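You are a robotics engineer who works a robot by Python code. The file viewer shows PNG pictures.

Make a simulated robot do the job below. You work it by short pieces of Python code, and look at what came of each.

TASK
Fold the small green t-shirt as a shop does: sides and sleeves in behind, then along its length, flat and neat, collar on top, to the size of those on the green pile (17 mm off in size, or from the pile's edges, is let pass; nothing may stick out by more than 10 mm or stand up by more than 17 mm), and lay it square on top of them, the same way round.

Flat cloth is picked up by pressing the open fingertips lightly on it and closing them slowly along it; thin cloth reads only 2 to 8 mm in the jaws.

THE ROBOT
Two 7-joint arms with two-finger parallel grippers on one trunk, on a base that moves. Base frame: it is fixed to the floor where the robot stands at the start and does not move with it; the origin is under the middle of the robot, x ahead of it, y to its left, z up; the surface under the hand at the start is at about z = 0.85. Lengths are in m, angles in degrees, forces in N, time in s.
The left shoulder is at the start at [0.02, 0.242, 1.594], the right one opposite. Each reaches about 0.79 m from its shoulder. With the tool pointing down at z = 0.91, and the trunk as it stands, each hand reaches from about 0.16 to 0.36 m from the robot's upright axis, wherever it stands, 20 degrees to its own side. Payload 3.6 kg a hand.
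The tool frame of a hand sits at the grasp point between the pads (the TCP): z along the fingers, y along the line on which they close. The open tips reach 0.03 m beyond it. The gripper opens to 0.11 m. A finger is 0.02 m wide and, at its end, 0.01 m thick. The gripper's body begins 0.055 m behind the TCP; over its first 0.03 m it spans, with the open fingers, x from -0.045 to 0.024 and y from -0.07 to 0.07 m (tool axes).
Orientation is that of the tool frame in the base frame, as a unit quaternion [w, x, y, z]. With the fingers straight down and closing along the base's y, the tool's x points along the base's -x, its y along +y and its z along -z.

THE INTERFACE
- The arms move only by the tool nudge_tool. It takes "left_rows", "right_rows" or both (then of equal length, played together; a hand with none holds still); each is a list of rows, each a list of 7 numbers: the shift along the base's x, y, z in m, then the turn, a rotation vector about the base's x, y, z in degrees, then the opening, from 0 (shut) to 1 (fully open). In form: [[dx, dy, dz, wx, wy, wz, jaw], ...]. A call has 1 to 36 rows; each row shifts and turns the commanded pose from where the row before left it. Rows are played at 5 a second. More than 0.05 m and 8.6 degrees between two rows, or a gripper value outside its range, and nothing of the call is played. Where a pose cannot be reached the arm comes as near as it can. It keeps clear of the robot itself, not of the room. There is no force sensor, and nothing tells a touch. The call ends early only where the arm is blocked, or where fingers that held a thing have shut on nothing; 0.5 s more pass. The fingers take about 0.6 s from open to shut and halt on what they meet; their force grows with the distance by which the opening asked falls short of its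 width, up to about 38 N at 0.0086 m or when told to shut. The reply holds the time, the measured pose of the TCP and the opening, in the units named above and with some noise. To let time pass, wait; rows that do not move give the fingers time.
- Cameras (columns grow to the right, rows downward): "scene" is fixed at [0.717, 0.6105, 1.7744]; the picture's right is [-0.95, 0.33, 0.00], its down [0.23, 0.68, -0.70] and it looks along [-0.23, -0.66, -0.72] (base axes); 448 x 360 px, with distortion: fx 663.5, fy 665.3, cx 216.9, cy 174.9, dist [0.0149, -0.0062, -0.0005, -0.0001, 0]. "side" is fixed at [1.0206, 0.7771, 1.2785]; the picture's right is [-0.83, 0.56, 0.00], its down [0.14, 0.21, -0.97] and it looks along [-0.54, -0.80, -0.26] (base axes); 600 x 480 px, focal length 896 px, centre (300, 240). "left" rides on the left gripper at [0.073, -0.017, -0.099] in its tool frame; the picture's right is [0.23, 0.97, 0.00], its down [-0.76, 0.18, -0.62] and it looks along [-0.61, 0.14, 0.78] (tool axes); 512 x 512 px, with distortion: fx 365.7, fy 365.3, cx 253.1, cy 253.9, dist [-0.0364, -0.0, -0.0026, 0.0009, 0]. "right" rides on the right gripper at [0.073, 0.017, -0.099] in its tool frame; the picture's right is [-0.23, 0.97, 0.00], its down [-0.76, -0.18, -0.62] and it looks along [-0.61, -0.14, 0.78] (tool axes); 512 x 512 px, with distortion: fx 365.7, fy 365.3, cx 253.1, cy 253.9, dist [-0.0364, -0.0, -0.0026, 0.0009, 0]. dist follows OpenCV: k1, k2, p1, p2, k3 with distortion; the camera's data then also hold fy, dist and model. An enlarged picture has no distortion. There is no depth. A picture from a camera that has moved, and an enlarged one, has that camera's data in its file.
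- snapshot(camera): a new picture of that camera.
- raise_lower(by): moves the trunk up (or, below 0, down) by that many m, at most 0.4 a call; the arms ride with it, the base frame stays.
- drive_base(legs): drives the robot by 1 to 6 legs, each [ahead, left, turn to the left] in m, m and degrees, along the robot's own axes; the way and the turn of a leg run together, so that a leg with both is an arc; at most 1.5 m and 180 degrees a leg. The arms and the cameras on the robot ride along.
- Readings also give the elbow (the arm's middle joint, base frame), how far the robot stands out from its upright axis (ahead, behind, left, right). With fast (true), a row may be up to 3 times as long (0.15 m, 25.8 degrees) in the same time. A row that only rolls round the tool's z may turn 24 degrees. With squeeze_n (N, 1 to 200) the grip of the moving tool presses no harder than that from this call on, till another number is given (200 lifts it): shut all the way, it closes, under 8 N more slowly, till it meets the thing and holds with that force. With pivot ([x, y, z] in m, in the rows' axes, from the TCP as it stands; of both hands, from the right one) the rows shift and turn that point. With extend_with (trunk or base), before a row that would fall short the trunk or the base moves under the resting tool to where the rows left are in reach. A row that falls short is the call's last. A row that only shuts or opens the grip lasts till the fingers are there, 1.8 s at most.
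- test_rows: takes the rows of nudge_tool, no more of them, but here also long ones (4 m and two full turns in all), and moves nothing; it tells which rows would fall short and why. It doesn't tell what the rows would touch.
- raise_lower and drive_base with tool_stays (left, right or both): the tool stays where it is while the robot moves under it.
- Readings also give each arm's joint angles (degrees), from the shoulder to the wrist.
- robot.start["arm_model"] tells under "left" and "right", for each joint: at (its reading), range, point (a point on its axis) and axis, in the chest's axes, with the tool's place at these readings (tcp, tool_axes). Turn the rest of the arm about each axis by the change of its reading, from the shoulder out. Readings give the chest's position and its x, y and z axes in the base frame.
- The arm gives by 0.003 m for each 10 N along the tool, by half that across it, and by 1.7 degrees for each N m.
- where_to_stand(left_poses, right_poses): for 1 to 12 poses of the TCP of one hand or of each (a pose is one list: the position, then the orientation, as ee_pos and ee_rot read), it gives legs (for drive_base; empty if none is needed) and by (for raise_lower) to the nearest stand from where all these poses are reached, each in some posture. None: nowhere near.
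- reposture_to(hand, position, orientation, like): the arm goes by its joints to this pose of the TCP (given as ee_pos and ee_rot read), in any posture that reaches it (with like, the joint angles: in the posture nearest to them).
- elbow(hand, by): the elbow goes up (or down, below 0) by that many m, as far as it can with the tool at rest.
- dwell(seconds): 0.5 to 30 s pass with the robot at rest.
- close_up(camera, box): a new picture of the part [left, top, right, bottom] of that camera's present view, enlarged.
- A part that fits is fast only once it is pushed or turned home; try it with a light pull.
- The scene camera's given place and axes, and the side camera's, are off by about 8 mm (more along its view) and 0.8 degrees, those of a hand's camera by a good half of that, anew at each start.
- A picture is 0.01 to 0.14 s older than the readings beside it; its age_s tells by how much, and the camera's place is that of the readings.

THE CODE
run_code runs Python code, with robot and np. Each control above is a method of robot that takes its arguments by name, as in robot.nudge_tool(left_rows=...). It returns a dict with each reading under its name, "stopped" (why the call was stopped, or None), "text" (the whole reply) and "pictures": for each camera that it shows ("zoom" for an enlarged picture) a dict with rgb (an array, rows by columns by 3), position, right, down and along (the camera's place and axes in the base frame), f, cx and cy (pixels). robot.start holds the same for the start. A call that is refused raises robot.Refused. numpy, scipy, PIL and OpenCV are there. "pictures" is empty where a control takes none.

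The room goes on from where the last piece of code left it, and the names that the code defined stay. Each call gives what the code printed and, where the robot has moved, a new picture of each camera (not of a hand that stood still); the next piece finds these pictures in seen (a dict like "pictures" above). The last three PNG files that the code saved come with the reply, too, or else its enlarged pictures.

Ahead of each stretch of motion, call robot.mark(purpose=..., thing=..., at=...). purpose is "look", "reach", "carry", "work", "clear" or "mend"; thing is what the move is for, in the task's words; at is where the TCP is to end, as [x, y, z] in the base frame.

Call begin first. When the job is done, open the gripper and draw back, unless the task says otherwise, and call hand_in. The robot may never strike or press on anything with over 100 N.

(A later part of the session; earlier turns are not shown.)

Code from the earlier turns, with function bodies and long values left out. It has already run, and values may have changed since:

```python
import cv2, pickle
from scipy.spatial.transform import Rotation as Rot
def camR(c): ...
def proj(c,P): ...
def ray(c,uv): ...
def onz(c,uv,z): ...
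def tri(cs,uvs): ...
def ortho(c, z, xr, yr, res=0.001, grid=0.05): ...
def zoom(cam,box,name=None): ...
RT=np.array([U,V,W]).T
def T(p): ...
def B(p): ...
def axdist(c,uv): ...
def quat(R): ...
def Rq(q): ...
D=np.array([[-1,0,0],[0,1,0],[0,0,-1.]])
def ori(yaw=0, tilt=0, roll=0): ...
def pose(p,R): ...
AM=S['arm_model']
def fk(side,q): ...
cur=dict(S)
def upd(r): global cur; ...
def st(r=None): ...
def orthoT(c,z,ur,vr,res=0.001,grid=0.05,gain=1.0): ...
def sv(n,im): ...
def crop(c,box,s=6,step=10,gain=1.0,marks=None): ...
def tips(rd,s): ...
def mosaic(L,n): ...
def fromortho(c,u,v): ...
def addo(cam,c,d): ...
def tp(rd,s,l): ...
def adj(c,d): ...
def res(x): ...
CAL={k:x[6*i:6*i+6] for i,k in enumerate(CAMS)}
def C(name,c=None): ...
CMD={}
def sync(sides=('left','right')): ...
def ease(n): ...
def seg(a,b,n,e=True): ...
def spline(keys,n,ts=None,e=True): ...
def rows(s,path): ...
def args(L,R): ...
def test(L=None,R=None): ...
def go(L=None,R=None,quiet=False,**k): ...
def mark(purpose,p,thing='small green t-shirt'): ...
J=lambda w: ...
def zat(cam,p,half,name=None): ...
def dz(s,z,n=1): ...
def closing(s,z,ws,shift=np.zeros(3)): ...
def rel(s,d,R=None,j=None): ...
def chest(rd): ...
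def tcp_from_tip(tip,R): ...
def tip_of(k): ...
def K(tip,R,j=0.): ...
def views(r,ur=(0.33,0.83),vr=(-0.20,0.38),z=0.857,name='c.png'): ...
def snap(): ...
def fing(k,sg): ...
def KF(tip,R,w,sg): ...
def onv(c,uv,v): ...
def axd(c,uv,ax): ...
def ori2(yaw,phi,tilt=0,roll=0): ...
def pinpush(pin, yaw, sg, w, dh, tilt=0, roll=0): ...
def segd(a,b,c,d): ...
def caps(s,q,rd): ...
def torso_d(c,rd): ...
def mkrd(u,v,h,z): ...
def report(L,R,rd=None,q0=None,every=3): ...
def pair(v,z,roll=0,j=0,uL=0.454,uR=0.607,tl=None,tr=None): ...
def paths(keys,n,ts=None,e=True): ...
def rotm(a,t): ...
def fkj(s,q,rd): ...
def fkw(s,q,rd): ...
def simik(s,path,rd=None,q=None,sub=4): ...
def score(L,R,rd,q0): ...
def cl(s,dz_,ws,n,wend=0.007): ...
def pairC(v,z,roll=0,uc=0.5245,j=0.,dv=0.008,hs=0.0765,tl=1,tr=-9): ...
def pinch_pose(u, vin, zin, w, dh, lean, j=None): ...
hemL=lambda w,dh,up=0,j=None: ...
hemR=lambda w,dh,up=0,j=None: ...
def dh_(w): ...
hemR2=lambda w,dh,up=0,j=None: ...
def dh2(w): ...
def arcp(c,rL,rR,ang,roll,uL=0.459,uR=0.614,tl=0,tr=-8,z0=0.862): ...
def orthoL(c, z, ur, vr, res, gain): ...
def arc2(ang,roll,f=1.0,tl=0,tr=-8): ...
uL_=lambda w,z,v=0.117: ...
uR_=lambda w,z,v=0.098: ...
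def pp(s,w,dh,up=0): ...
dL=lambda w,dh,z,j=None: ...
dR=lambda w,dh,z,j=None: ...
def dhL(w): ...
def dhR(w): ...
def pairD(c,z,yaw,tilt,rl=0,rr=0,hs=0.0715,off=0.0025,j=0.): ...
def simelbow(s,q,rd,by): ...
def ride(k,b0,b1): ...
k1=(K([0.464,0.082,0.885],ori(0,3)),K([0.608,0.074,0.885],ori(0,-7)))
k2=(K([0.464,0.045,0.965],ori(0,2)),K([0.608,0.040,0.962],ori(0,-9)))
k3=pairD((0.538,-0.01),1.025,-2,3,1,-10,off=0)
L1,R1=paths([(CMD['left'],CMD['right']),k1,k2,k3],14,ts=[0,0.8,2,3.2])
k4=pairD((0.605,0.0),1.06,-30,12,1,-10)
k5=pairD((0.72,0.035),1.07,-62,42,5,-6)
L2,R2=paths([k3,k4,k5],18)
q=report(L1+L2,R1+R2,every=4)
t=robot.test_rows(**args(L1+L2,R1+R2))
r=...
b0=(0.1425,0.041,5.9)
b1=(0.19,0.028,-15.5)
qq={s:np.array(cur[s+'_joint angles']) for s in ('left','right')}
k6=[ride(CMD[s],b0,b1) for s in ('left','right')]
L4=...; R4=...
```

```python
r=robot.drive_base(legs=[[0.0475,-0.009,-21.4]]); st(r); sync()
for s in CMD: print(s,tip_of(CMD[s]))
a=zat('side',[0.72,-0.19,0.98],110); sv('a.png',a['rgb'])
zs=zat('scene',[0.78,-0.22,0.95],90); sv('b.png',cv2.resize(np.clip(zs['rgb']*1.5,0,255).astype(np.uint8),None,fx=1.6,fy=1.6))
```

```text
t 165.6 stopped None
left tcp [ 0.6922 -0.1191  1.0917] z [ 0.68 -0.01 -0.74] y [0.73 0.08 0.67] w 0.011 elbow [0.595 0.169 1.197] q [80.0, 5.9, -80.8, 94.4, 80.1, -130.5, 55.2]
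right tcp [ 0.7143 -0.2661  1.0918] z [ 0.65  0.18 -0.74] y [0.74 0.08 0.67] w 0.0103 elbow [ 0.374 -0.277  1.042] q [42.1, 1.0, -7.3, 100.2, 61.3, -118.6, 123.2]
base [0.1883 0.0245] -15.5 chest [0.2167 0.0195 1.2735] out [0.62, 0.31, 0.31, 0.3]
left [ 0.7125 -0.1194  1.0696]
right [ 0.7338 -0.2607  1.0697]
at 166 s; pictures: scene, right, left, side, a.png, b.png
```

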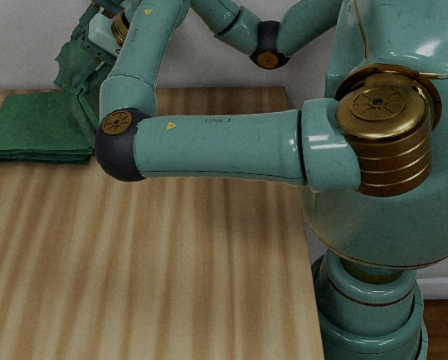

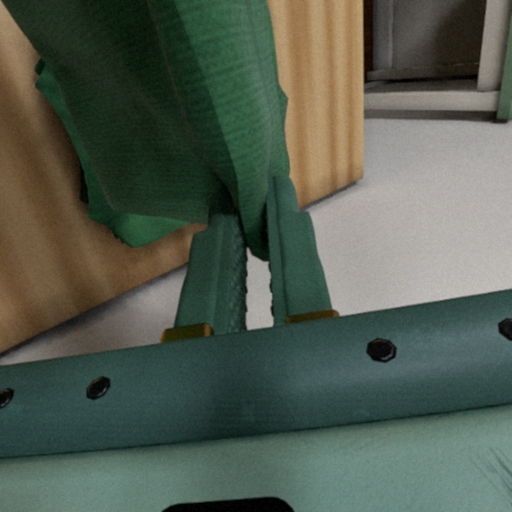

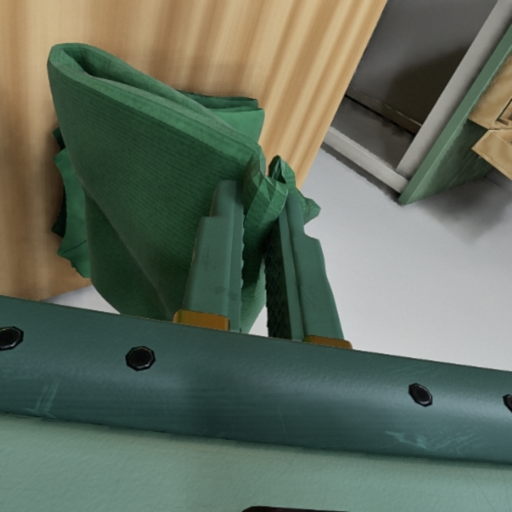

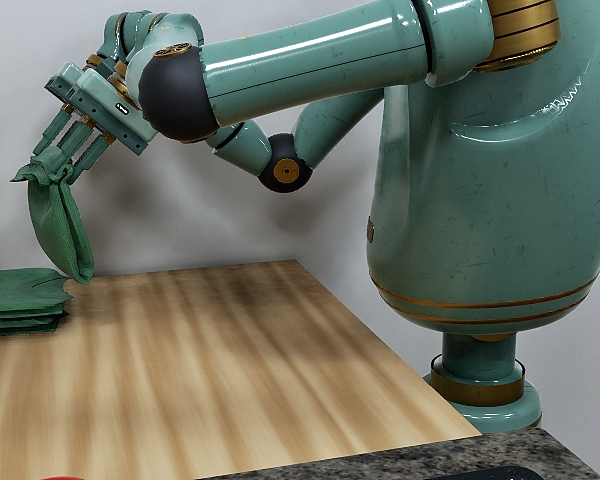

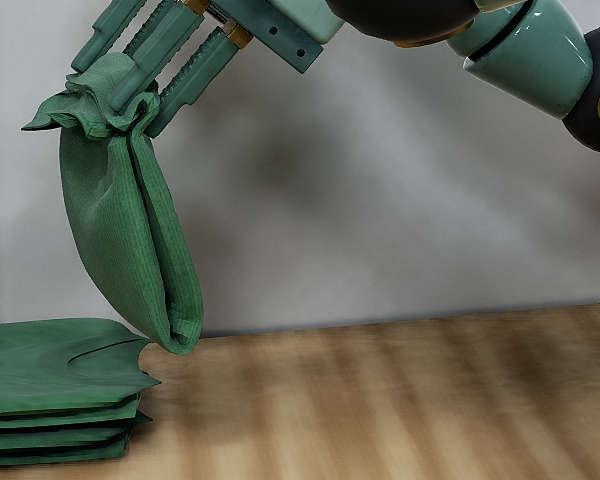

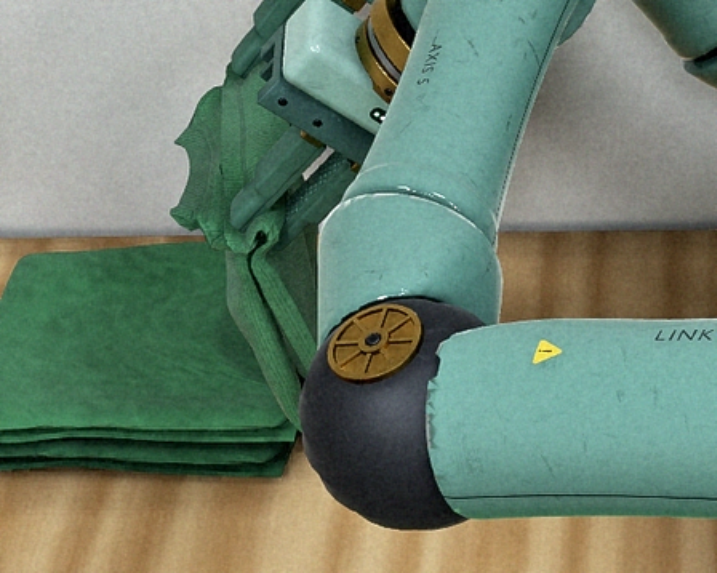

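```python
cL=C('left'); cR=C('right')
p,e=tri([a,cL],[(182,350),(60,46)]); print('bottom left corner',T(p),e)
P5=dict(seen)
print('pile far-left (left cam)',T(onz(cL,[(263,110)],0.882)),T(onz(cL,[(257,99)],0.862)), 'table far right corner',T(onz(cR,[(363,178)],0.851)))
qq={s:np.array(cur[s+'_joint angles']) for s in ('left','right')}
for u_,z_,t_ in [(0.945,1.06,62),(0.955,1.06,66),(0.955,1.035,62),(0.965,1.05,66),(0.965,1.05,75)]:
    k=pairD((u_,-0.253),z_,-90,t_,22,9)
    L,R=paths([(CMD['left'],CMD['right']),pairD((0.84,-0.235),1.07,-88,55,16,3),k],10)
    oL=simik('left',L)[-1]; oR=simik('right',R)[-1]
    print(u_,z_,t_,oL[0].round(0),round(oL[2],4),oR[0].round(0),round(oR[2],4),robot.test_rows(**args(L,R))['text'][:150])
```

```text
bottom left corner [ 0.6941 -0.1052  0.9314] [0.0022, 0.0022]
pile far-left (left cam) [[ 0.9217 -0.1581  0.882 ]] [[ 0.9295 -0.1544  0.862 ]] table far right corner [[ 1.1123 -0.393   0.851 ]]
0.945 1.06 62 [ 83.  -3. -91.  36.  36. -39.  -2.] 0.0 [ 74.  -5. -21.  22.  14. -33. 108.] 0.0001 every row is in reach
0.955 1.06 66 [ 82.  -6. -93.  31.  28. -34.   2.] 0.0001 [ 75.  -6. -22.  16.  10. -24. 109.] 0.0041 right hand would fall short: row 10 (row 10: the arm is stretched; short by 0.003 m and 0.0 degrees; the last pose is in reach with the trunk moved by
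0.955 1.035 62 [ 81. -11. -92.  18.  38. -27. -10.] 0.0 [ 79.  -7. -25.   6.  13. -21. 106.] 0.0132 right hand would fall short: row 10 (row 10: the arm is stretched; short by 0.013 m and 1.0 degrees; the last pose is in reach with the trunk moved by
0.965 1.05 66 [ 81. -13. -97.  14.  34. -24.  -6.] 0.0016 [ 75.  -5. -24.  17.   9. -24. 111.] 0.0168 right hand would fall short: row 10 (row 10: the arm is stretched; short by 0.016 m and 2.0 degrees; the last pose is in reach with the trunk moved by
0.965 1.05 75 [ 78. -16. -99.   9.   2. -21.  22.] 0.001 [ 74.  -8. -15.  10.  -9.  -6. 112.] 0.0155 right hand would fall short: row 10 (row 10: the arm is stretched; short by 0.012 m and 2.0 degrees; the last pose is in reach with the trunk moved by
at 170 s; pictures: scene, side
```

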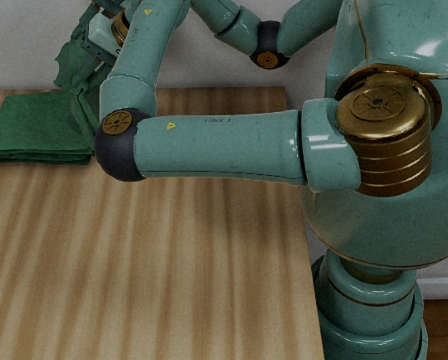

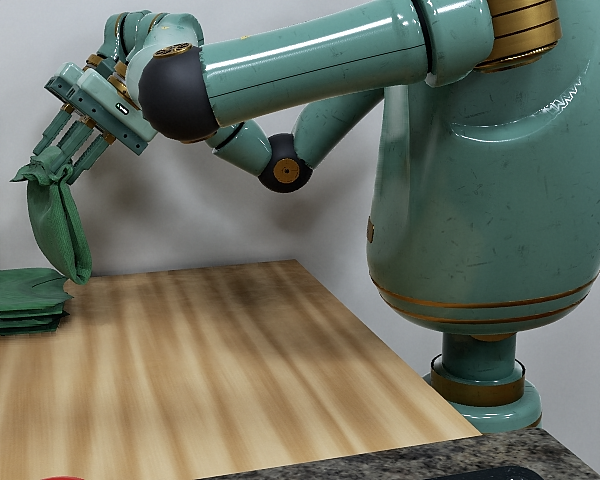

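```python
r=robot.drive_base(legs=[[0.0165,0.004,1.5]]); st(r); sync()
k=pairD((0.957,-0.253),1.058,-90,64,22,9)
L,R=paths([(CMD['left'],CMD['right']),pairD((0.85,-0.24),1.07,-88,56,16,3),k],16)
q=report(L,R,every=4)
t=robot.test_rows(**args(L,R)); print(t['text'])
if 'every row is in reach' in t['text'] and not r['stopped']:
    r=go(L,R)
    p=snap()['pictures']
    zs=zat('scene',[0.86,-0.24,0.93],75); sv('b.png',cv2.resize(np.clip(zs['rgb']*1.5,0,255).astype(np.uint8),None,fx=1.6,fy=1.6))
```

```text
t 171.5 stopped None
left tcp [ 0.7132 -0.1065  1.0915] z [ 0.68  0.01 -0.74] y [0.73 0.1  0.67] w 0.011 elbow [0.608 0.178 1.197] q [80.0, 5.9, -80.8, 94.4, 80.1, -130.5, 55.1]
right tcp [ 0.7393 -0.2531  1.0914] z [ 0.64  0.19 -0.74] y [0.74 0.1  0.67] w 0.0103 elbow [ 0.399 -0.273  1.042] q [42.1, 1.0, -7.3, 100.2, 61.3, -118.6, 123.2]
base [0.2061 0.0311] -14.399999999999999 chest [0.2347 0.0205 1.2732] out [0.62, 0.32, 0.31, 0.3]
3 L [  80    4  -82   86   63 -111   38] 0.000 R [  44    3   -8   94   51 -102  115] 0.000 arms 0.027 torso 0.189 0.149 wall 0.052 elz 1.20 1.05
7 L [ 82   4 -87  74  45 -82  22] 0.000 R [ 47   4 -11  81  35 -79 110] 0.000 arms 0.023 torso 0.204 0.159 wall 0.045 elz 1.20 1.06
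11 L [ 83   1 -90  56  36 -59  12] 0.000 R [ 56   2 -15  61  23 -58 108] 0.000 arms 0.020 torso 0.196 0.172 wall 0.044 elz 1.21 1.10
15 L [ 83  -6 -93  35  32 -38   3] 0.000 R [ 66  -2 -18  38  12 -39 110] 0.000 arms 0.018 torso 0.176 0.183 wall 0.047 elz 1.21 1.14
every row is in reach
t 175.3 stopped None
left tcp [ 0.9295 -0.1705  1.0703] z [ 0.83 -0.37 -0.41] y [0.44 0.   0.9 ] w 0.011 elbow [0.589 0.119 1.204] q [81.9, -5.6, -91.2, 35.4, 30.9, -38.6, 1.6]
right tcp [ 0.9329 -0.3198  1.0714] z [ 0.89 -0.15 -0.43] y [ 0.44 -0.    0.9 ] w 0.0095 elbow [ 0.474 -0.27   1.144] q [65.4, -2.0, -16.1, 38.0, 12.0, -39.3, 108.4]
base [0.2061 0.0311] -14.399999999999999 chest [0.2343 0.0205 1.2732] out [0.82, 0.32, 0.3, 0.3]
err mm {'left': [-0.0, -0.3, 0.1], 'right': [-0.0, 0.0, 0.4]} stopped None
at 176 s; pictures: scene, right, left, side, b.png
```

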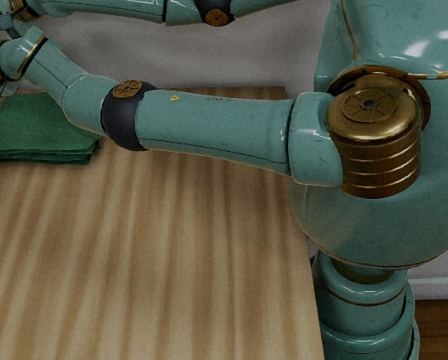

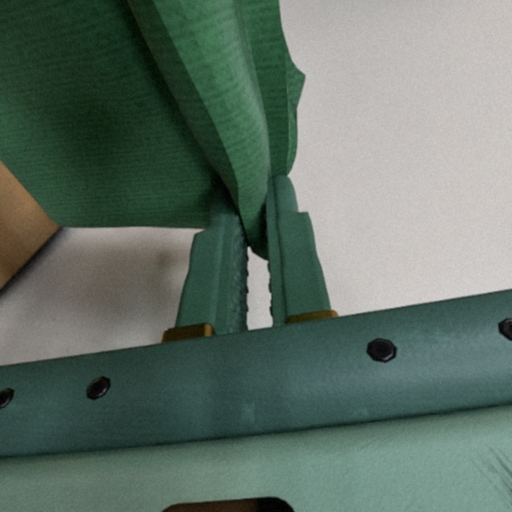

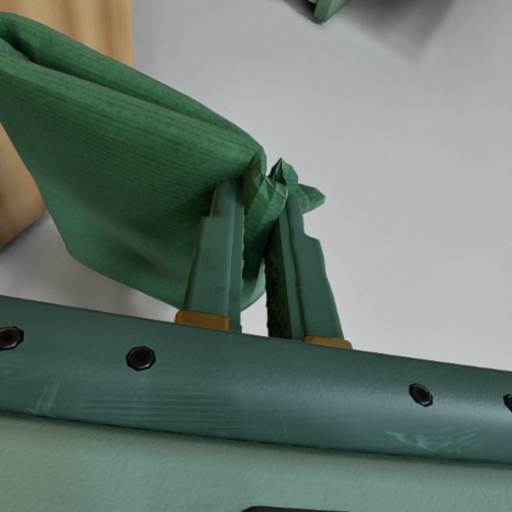

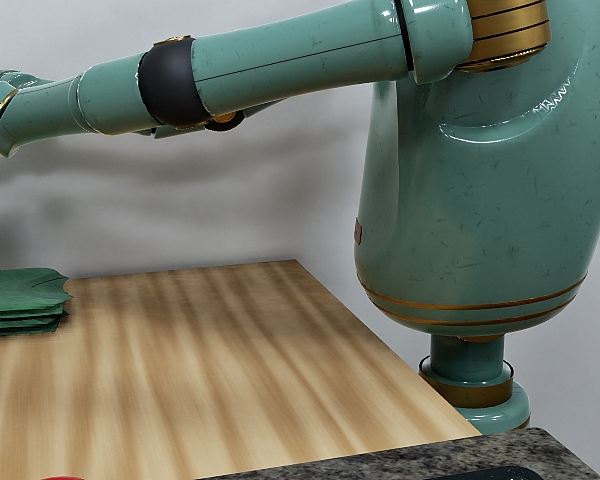

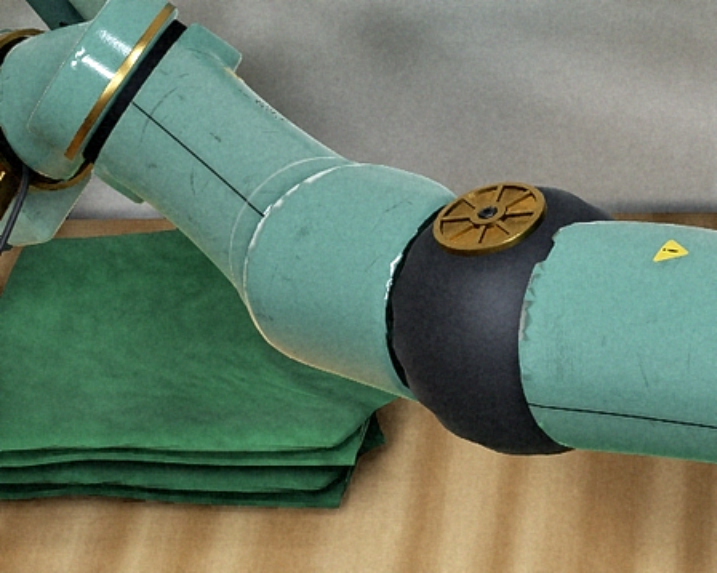

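```python
cL=C('left'); cR=C('right')
p,e=tri([cL,cR],[(72,256),(58,227)]); print('bottom right corner',T(p),e)
print('bottom left',T(onz(cL,[(0,14),(0,60)],0.922)))
print([tip_of(CMD[s]) for s in CMD])
```

```text
bottom right corner [ 0.9442 -0.3438  0.933 ] [0.0009, 0.0009]
bottom left [[ 0.9623 -0.1657  0.922 ]
 [ 0.955  -0.1837  0.922 ]]
[array([ 0.9545, -0.1815,  1.058 ]), array([ 0.9595, -0.3245,  1.058 ])]
at 176 s; pictures: none, as the robot has not moved
```

```python
keys=[(CMD['left'],CMD['right'])]+[pairD((u_,-0.253),z_,-90,t_,22,9) for u_,z_,t_ in [(0.946,1.023,63),(0.915,1.006,60),(0.88,0.978,55),(0.845,0.945,50),(0.817,0.921,47)]]
L,R=paths(keys,22)
q=report(L,R,every=4)
t=robot.test_rows(**args(L,R)); print(t['text'])
if 'every row is in reach' in t['text']:
    r=go(L,R)
    zs=zat('scene',[0.84,-0.24,0.90],62); sv('b.png',cv2.resize(np.clip(zs['rgb']*1.5,0,255).astype(np.uint8),None,fx=1.8,fy=1.8))
    a=zat('side',[0.78,-0.2,0.90],60); sv('a.png',a['rgb'])
```

```text
3 L [ 80  -6 -92  33  28 -37   4] 0.000 R [ 64  -2 -17  37  10 -37 109] 0.000 arms 0.018 torso 0.169 0.178 wall 0.047 elz 1.19 1.13
7 L [ 77  -3 -91  43  27 -43   8] 0.000 R [ 57   0 -16  48  12 -44 110] 0.000 arms 0.018 torso 0.178 0.167 wall 0.047 elz 1.18 1.10
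11 L [ 75   1 -90  54  30 -52  12] 0.000 R [ 49   1 -14  61  16 -56 110] 0.000 arms 0.018 torso 0.186 0.151 wall 0.047 elz 1.17 1.07
15 L [ 71   2 -90  60  33 -56  14] 0.000 R [ 42   2 -13  69  18 -63 111] 0.000 arms 0.018 torso 0.184 0.136 wall 0.047 elz 1.15 1.04
19 L [ 69   3 -90  63  33 -59  17] 0.000 R [ 38   2 -13  73  19 -67 111] 0.000 arms 0.018 torso 0.182 0.127 wall 0.047 elz 1.14 1.03
21 L [ 68   3 -90  64  34 -60  17] 0.000 R [ 37   3 -12  74  19 -68 111] 0.000 arms 0.018 torso 0.180 0.125 wall 0.047 elz 1.13 1.02
every row is in reach
t 182.2 stopped None
left tcp [ 0.7939 -0.1705  0.9405] z [ 0.68 -0.37 -0.63] y [ 0.68 -0.    0.73] w 0.011 elbow [0.582 0.168 1.136] q [69.0, 2.9, -91.1, 64.4, 33.9, -60.0, 18.5]
right tcp [ 0.797  -0.3199  0.9416] z [ 0.73 -0.15 -0.67] y [ 0.68 -0.    0.74] w 0.0095 elbow [ 0.372 -0.277  1.022] q [36.5, 3.6, -13.7, 74.8, 20.2, -67.9, 112.4]
base [0.2061 0.0311] -14.399999999999999 chest [0.234  0.0204 1.2729] out [0.69, 0.32, 0.3, 0.31]
err mm {'left': [-0.2, -0.3, 0.5], 'right': [-0.8, -0.1, 0.4]} stopped None
at 183 s; pictures: scene, right, left, side, b.png, a.png
```

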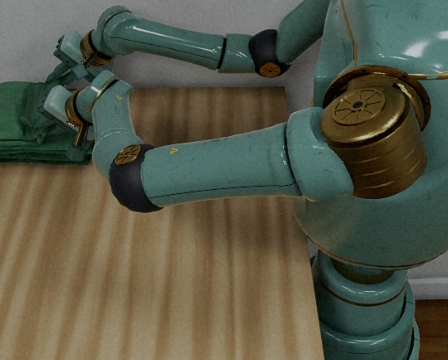

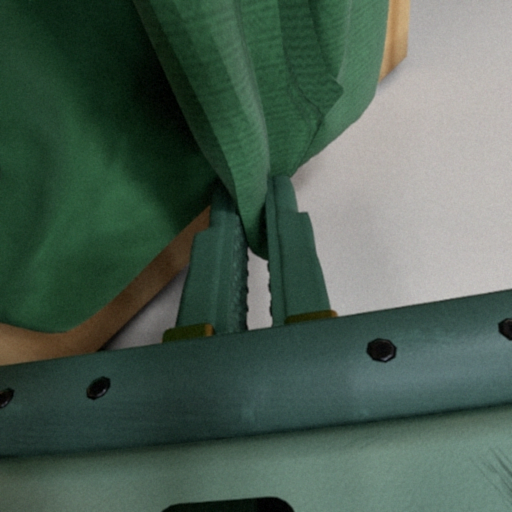

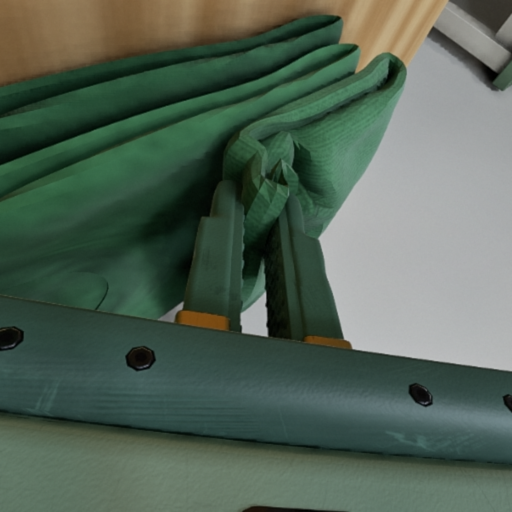

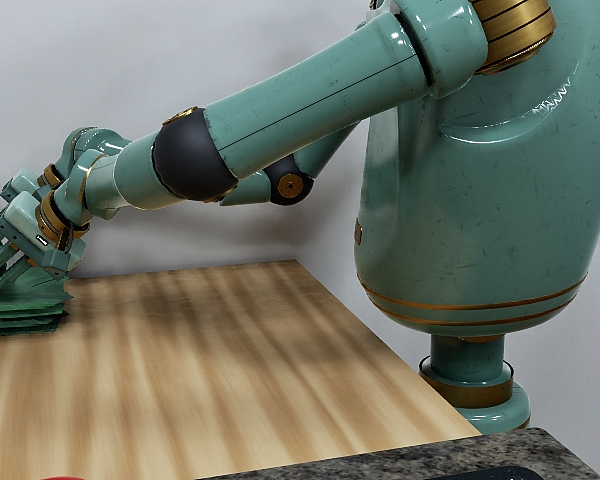

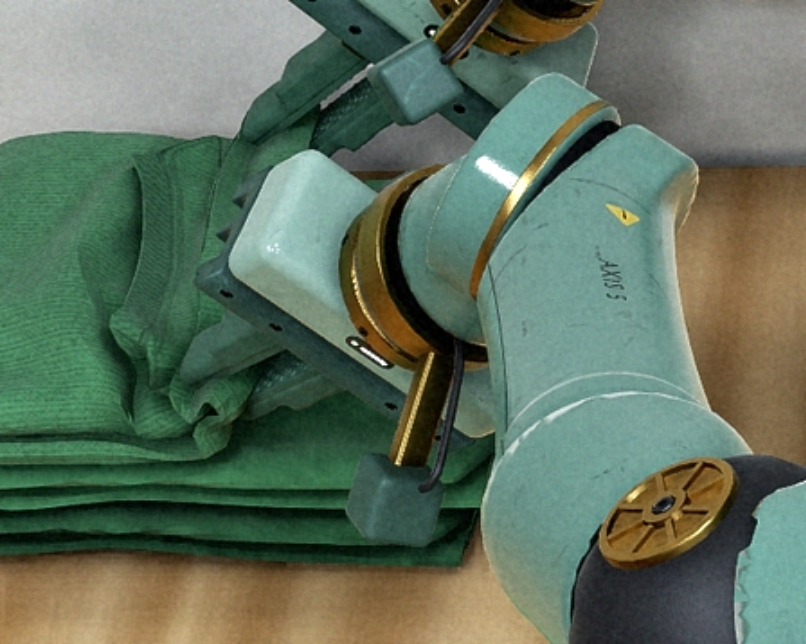

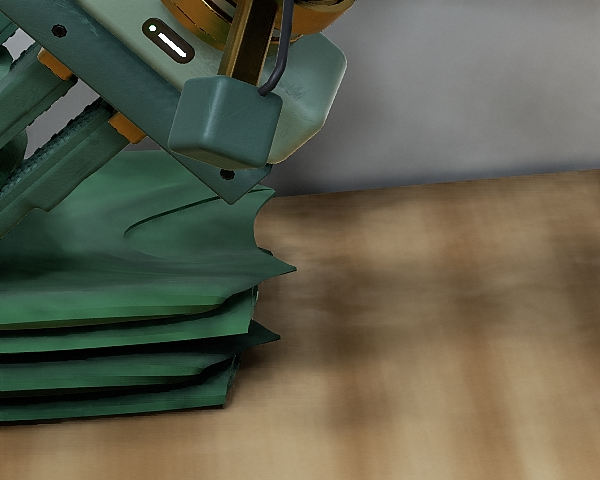

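```python
cL=C('left'); cR=C('right')
print('pile bottom shirt far-left',T(onz(cL,[(341,20)],0.859)))
print('pile top shirt far-left',T(onz(cL,[(358,50)],0.877)))
for z in (0.888,0.895): print('packet far-left',z,T(onz(cL,[(404,66),(390,53),(300,108)],z)))
b=zoom('left',[200,0,440,240]); sv('a.png',np.clip(b['rgb']*1.3,0,255).astype(np.uint8))
sv('b.png',np.hstack([orthoL(cL,0.89,(0.72,1.0),(-0.38,-0.10),0.0005,1.3),orthoL(zs,0.90,(0.72,1.0),(-0.38,-0.10),0.0005,1.6)]))
```

```text
pile bottom shirt far-left [[ 0.9385 -0.1623  0.859 ]]
pile top shirt far-left [[ 0.938  -0.1695  0.877 ]]
packet far-left 0.888 [[ 0.9939 -0.1883  0.888 ]
 [ 0.957  -0.1693  0.888 ]
 [ 0.8804 -0.1798  0.888 ]]
packet far-left 0.895 [[ 0.9716 -0.1774  0.895 ]
 [ 0.9379 -0.1601  0.895 ]
 [ 0.8679 -0.1696  0.895 ]]
at 185 s; pictures: a.png, b.png
```

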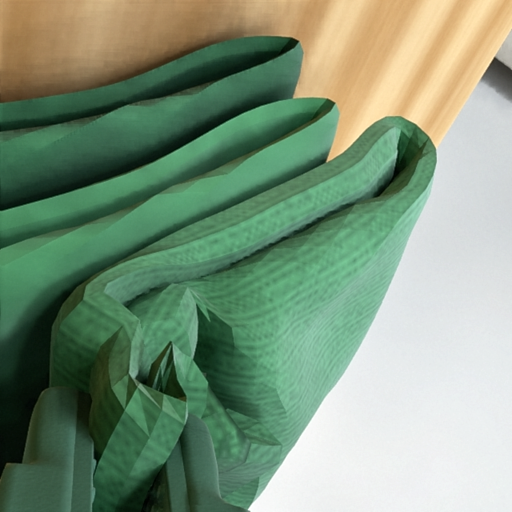

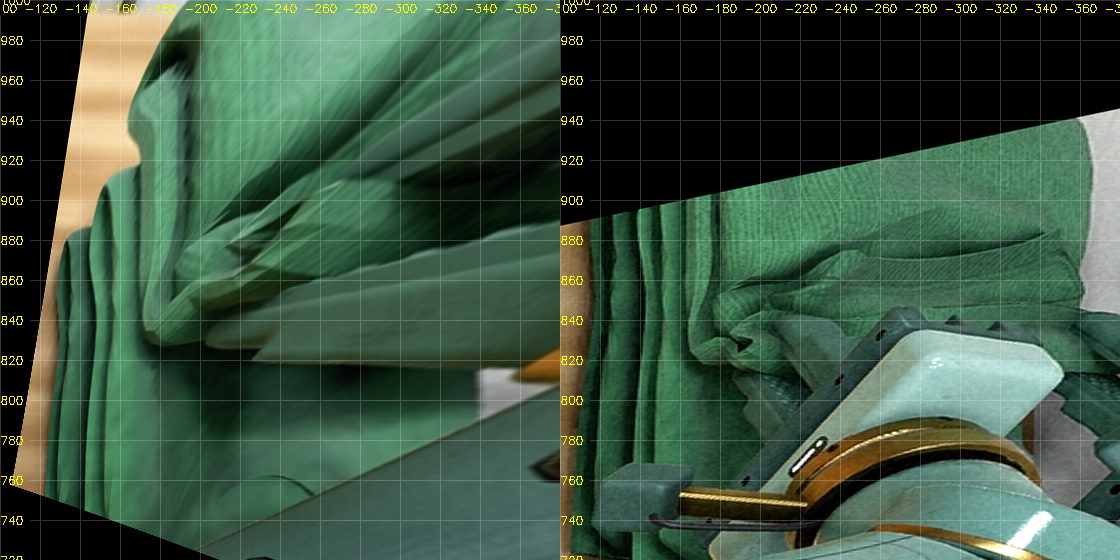

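```python
keys=[(CMD['left'],CMD['right']),pairD((0.803,-0.248),0.914,-90,44,22,9),pairD((0.790,-0.2475),0.908,-90,42,22,9)]
L,R=paths(keys,8)
t=robot.test_rows(**args(L,R)); print(t['text'])
if 'every row is in reach' in t['text']:
    r=go(L,R)
    zs=zat('scene',[0.84,-0.24,0.90],62); sv('b.png',cv2.resize(np.clip(zs['rgb']*1.5,0,255).astype(np.uint8),None,fx=1.8,fy=1.8))
    b=zoom('left',[200,0,440,240]); sv('a.png',np.clip(b['rgb']*1.3,0,255).astype(np.uint8))
    sv('c.png',orthoL(zs,0.90,(0.72,1.0),(-0.38,-0.10),0.0005,1.6))
```

```text
every row is in reach
t 186.7 stopped None
left tcp [ 0.769  -0.1646  0.9302] z [ 0.63 -0.37 -0.68] y [ 0.73 -0.    0.68] w 0.011 elbow [0.583 0.179 1.132] q [68.4, 4.9, -91.6, 69.8, 38.2, -63.1, 20.2]
right tcp [ 0.7726 -0.3137  0.9317] z [ 0.67 -0.15 -0.73] y [ 0.74 -0.01  0.68] w 0.0099 elbow [ 0.362 -0.269  1.013] q [33.7, 2.6, -12.2, 79.4, 21.9, -76.4, 113.6]
base [0.2061 0.0311] -14.399999999999999 chest [0.2339 0.0207 1.273 ] out [0.67, 0.32, 0.31, 0.3]
err mm {'left': [0.1, 0.2, 1.5], 'right': [-0.1, 0.6, 1.7]} stopped None
at 187 s; pictures: scene, right, left, side, b.png, a.png, c.png
```

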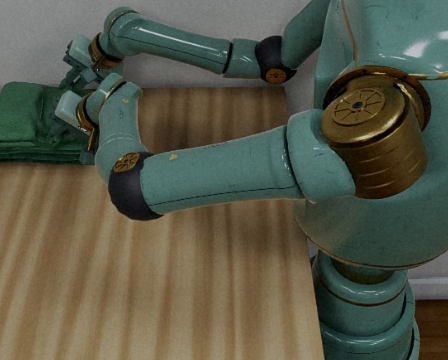

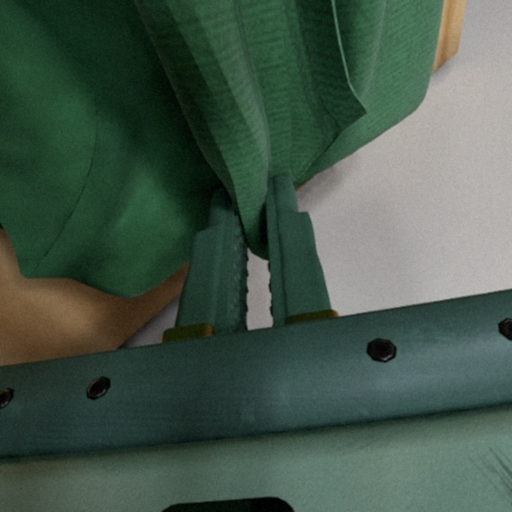

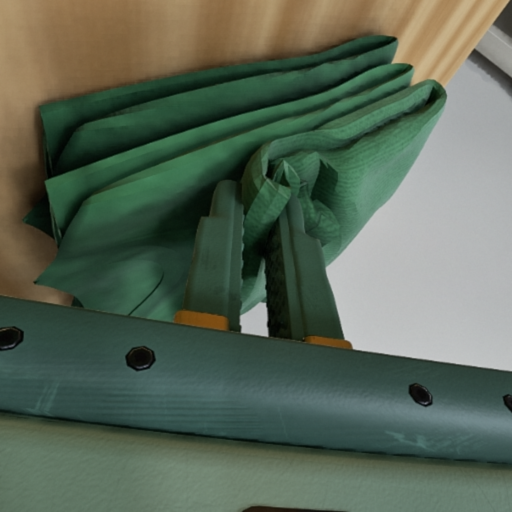

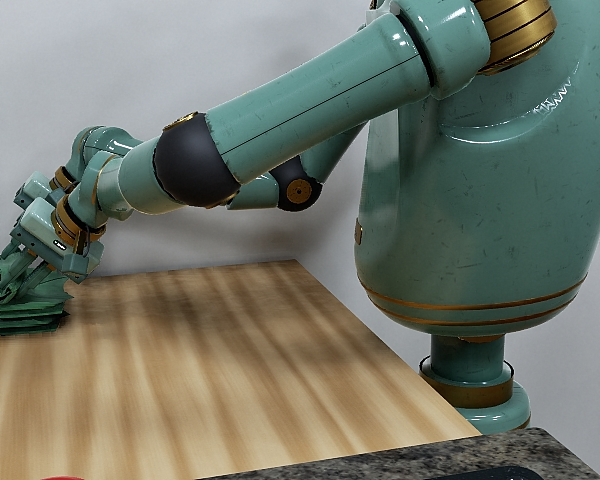

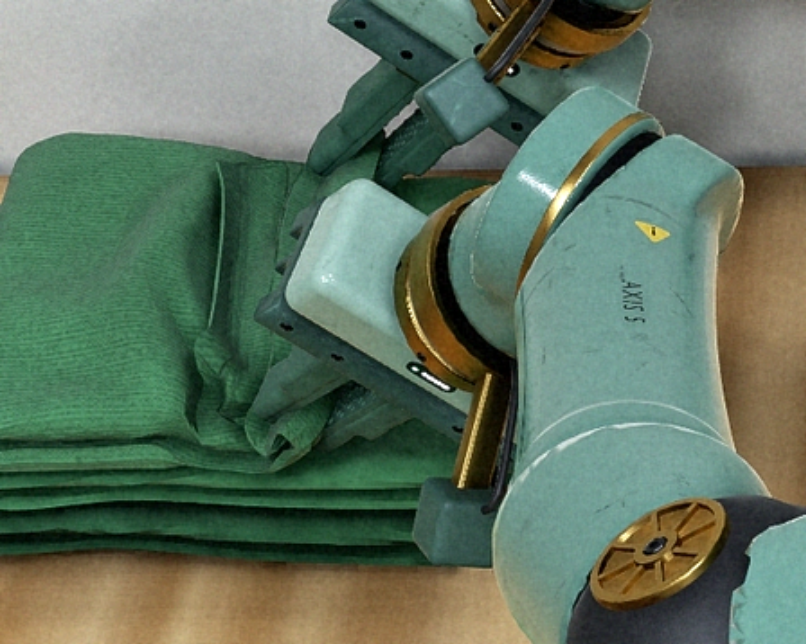

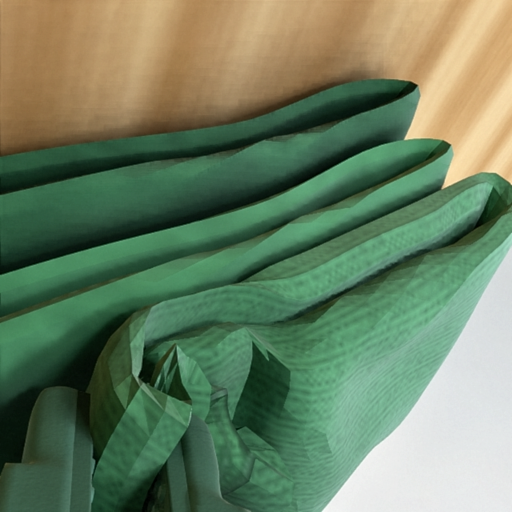

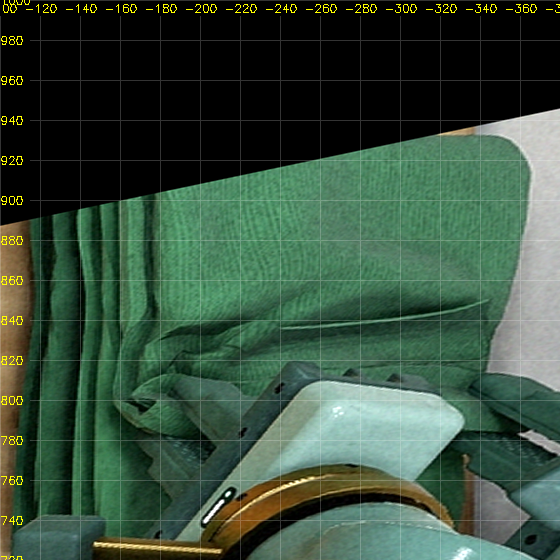

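```python
def lowfix(k,w,d,R=None):
    p=fing([k[0],k[1],J(0.011)],-1); return KF(p+np.array(d),k[1] if R is None else R,w,-1)
kk=pairD((0.79,-0.2475),0.908,-90,32,22,9)
P_={}
for i,s in enumerate(('left','right')):
    k0=CMD[s]; k0=[k0[0],k0[1],J(0.011)]
    ks=[k0,lowfix(k0,0.028,[-0.006,0,0.003]),lowfix(k0,0.04,[-0.025,0,0.012]),lowfix(k0,0.035,[-0.035,0,0.045]),pairD((0.765,-0.2475),0.985,-90,30,22,9,j=J(0.012))[i]]
    P_[s]=spline(ks,14,ts=[0,1.2,2.2,3.2,4.2])
L,R=P_['left'],P_['right']
q=report(L,R,every=4)
t=robot.test_rows(**args(L,R)); print(t['text'])
if 'every row is in reach' in t['text']:
    mark('clear',L[-1][0]); r=go(L,R)
    zs=zat('scene',[0.82,-0.24,0.90],62); sv('b.png',cv2.resize(np.clip(zs['rgb']*1.5,0,255).astype(np.uint8),None,fx=1.8,fy=1.8))
    a=zat('side',[0.78,-0.2,0.90],55); sv('a.png',a['rgb'])
```

```text
3 L [ 69   5 -91  70  40 -63  19] 0.000 R [ 34   2 -12  80  22 -78 114] 0.000 arms 0.018 torso 0.186 0.118 wall 0.053 elz 1.14 1.01
7 L [ 70   7 -90  78  42 -70  23] 0.000 R [ 32   2 -10  88  25 -85 115] 0.000 arms 0.018 torso 0.186 0.111 wall 0.053 elz 1.14 1.01
11 L [ 74   8 -86  81  57 -76  20] 0.000 R [  37   -2   -6   89   30 -105  118] 0.000 arms 0.018 torso 0.197 0.112 wall 0.053 elz 1.16 1.02
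13 L [ 76   8 -84  79  65 -77  16] 0.000 R [  42   -4   -4   85   31 -112  119] 0.000 arms 0.018 torso 0.204 0.117 wall 0.053 elz 1.17 1.04
every row is in reach
t 191.4 stopped None
left tcp [ 0.7477 -0.1651  1.0093] z [ 0.47 -0.37 -0.8 ] y [ 0.86 -0.    0.5 ] w 0.0118 elbow [0.603 0.189 1.173] q [75.6, 7.7, -83.7, 78.8, 64.4, -76.9, 16.4]
right tcp [ 0.752  -0.3142  1.0111] z [ 0.5  -0.15 -0.85] y [0.87 0.   0.5 ] w 0.0122 elbow [ 0.404 -0.247  1.042] q [41.6, -4.1, -4.4, 85.9, 31.5, -112.4, 119.0]
base [0.2061 0.0311] -14.399999999999999 chest [0.234  0.0204 1.2739] out [0.64, 0.32, 0.32, 0.3]
err mm {'left': [-0.9, -0.4, 0.2], 'right': [-0.7, 0.1, 0.4]} stopped None
at 191 s; pictures: scene, right, left, side, b.png, a.png
```

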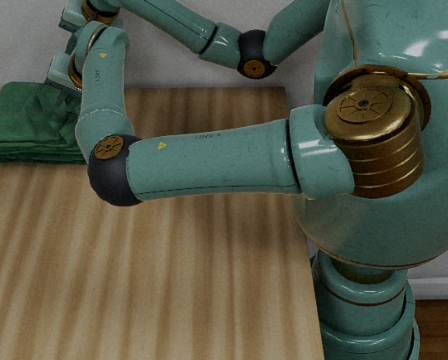

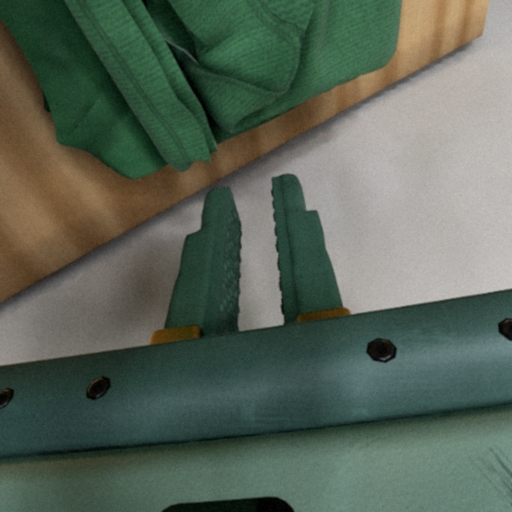

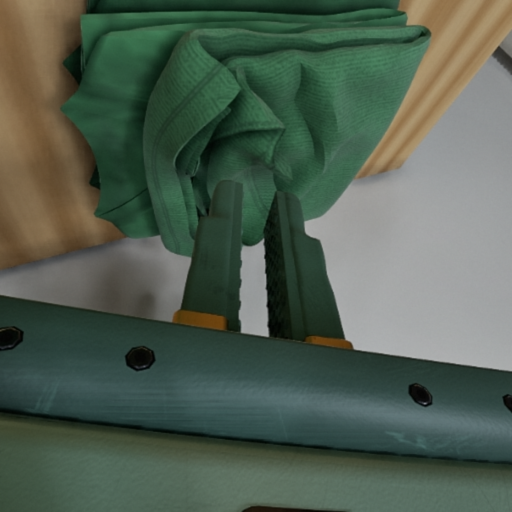

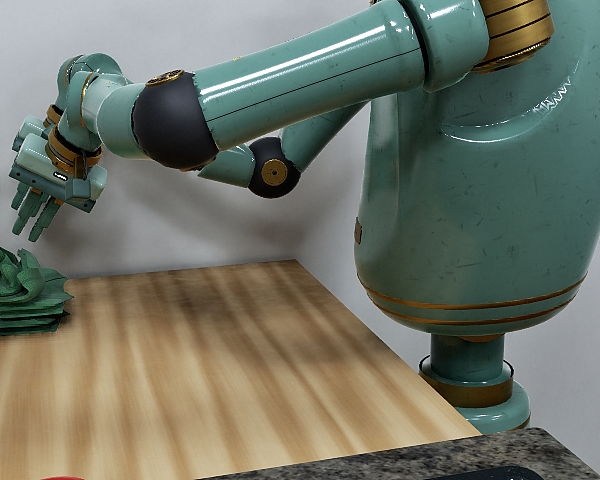

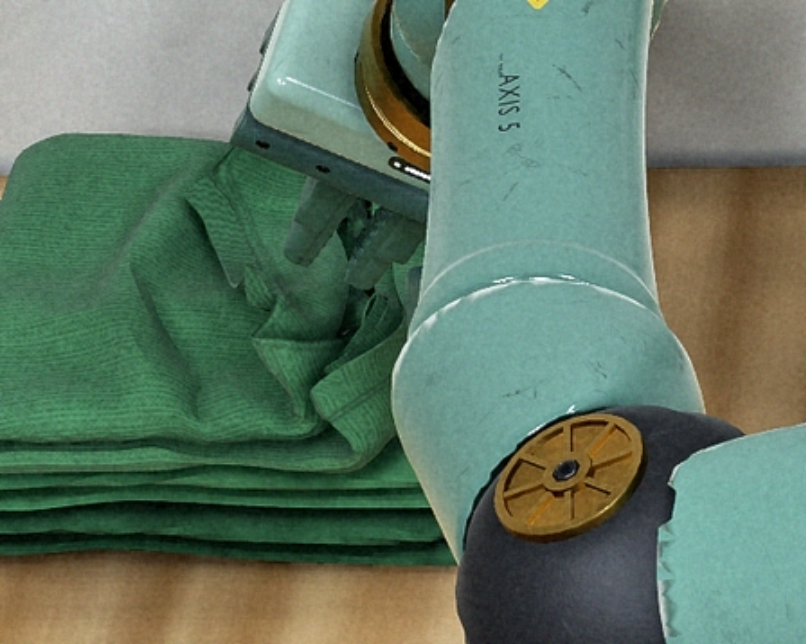

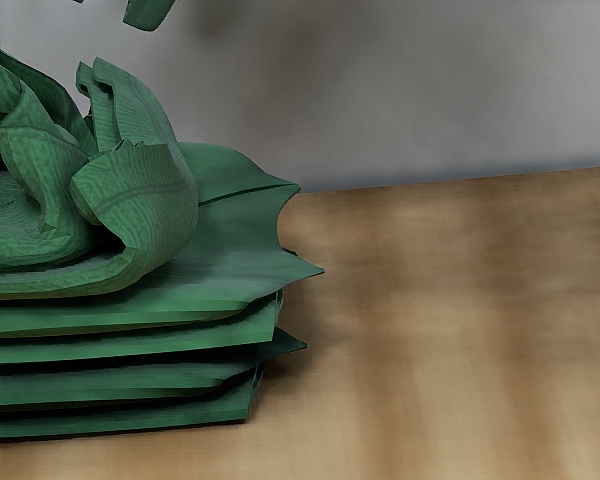

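```python
r=snap()
print(r.keys() if hasattr(r,'keys') else r)
P=r['pictures']
print(P.keys())
print(CMD)
```

```text
dict_keys(['pictures'])
dict_keys(['scene', 'side', 'left', 'right'])
{'left': [array([ 0.7486, -0.1648,  1.0091]), array([[ 0.4589,  0.8255,  0.3286],
       [ 0.8271, -0.2619, -0.4972],
       [-0.3244,  0.5   , -0.803 ]]), 0.1090909090909091], 'right': [array([ 0.7527, -0.3143,  1.0107]), array([[ 0.3732,  0.8255,  0.4234],
       [ 0.9178, -0.2619, -0.2984],
       [-0.1355,  0.5   , -0.8554]]), 0.1090909090909091]}
at 191 s; pictures: none, as the robot has not moved
```

```python
sv('a.png',cv2.resize(np.hstack([P['left']['rgb'],P['right']['rgb']]),None,fx=1.6,fy=1.6))
cs=zat('scene',(0.81,-0.25,0.9),55); sv('b.png',cs['rgb'])
cd=zat('side',(0.80,-0.25,0.91),55); sv('c.png',cd['rgb'])
print(cs['rgb'].shape,cd['rgb'].shape)
```

```text
(358, 448, 3) (480, 600, 3)
at 191 s; pictures: a.png, b.png, c.png
```

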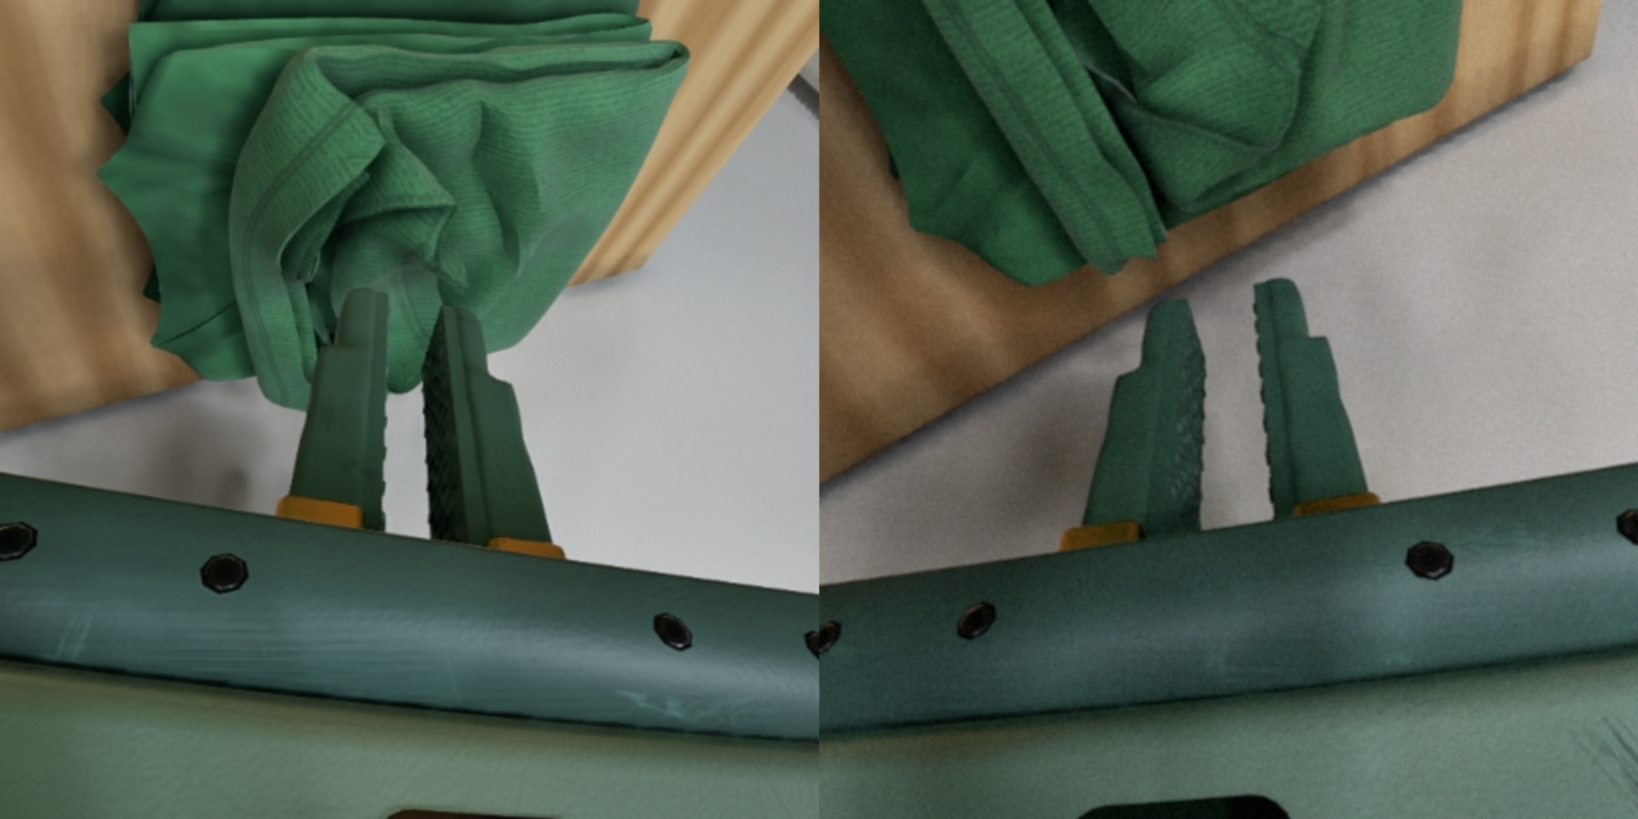

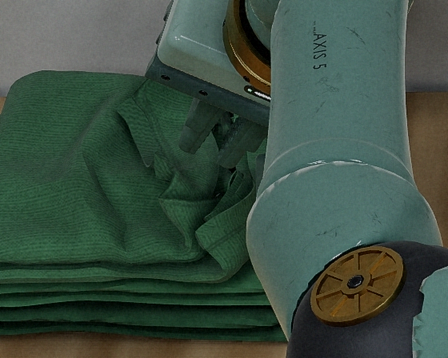

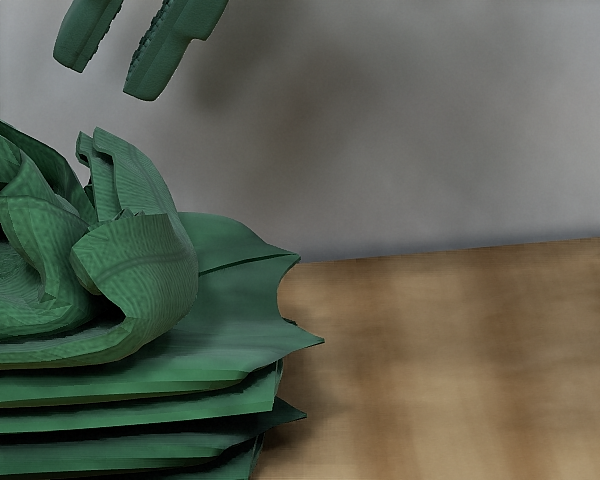

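```python
zl=zoom('left',[120,10,340,270]); cl=adj(zl,CAL['left']); 
zr=zoom('right',[30,0,350,200]); cr=adj(zr,CAL['right'])
def up(c,f=2,g=1.4): return np.clip(cv2.resize(c['rgb'],None,fx=f,fy=f,interpolation=cv2.INTER_CUBIC)*g,0,255).astype(np.uint8)
sv('a.png',up(cl,2,1.3)); sv('b.png',up(cr,2,1.8))
cs=zat('scene',(0.81,-0.25,0.9),36); sv('c.png',up(cs,2.5,1.8))
print(cl['rgb'].shape,cr['rgb'].shape,cs['rgb'].shape)
print(T(cl['position']),T(cr['position']))
```

```text
(512, 512, 3) (512, 512, 3) (358, 448, 3)
[ 0.7012 -0.0577  1.0536] [ 0.7231 -0.2248  1.0935]
at 191 s; pictures: a.png, b.png, c.png
```

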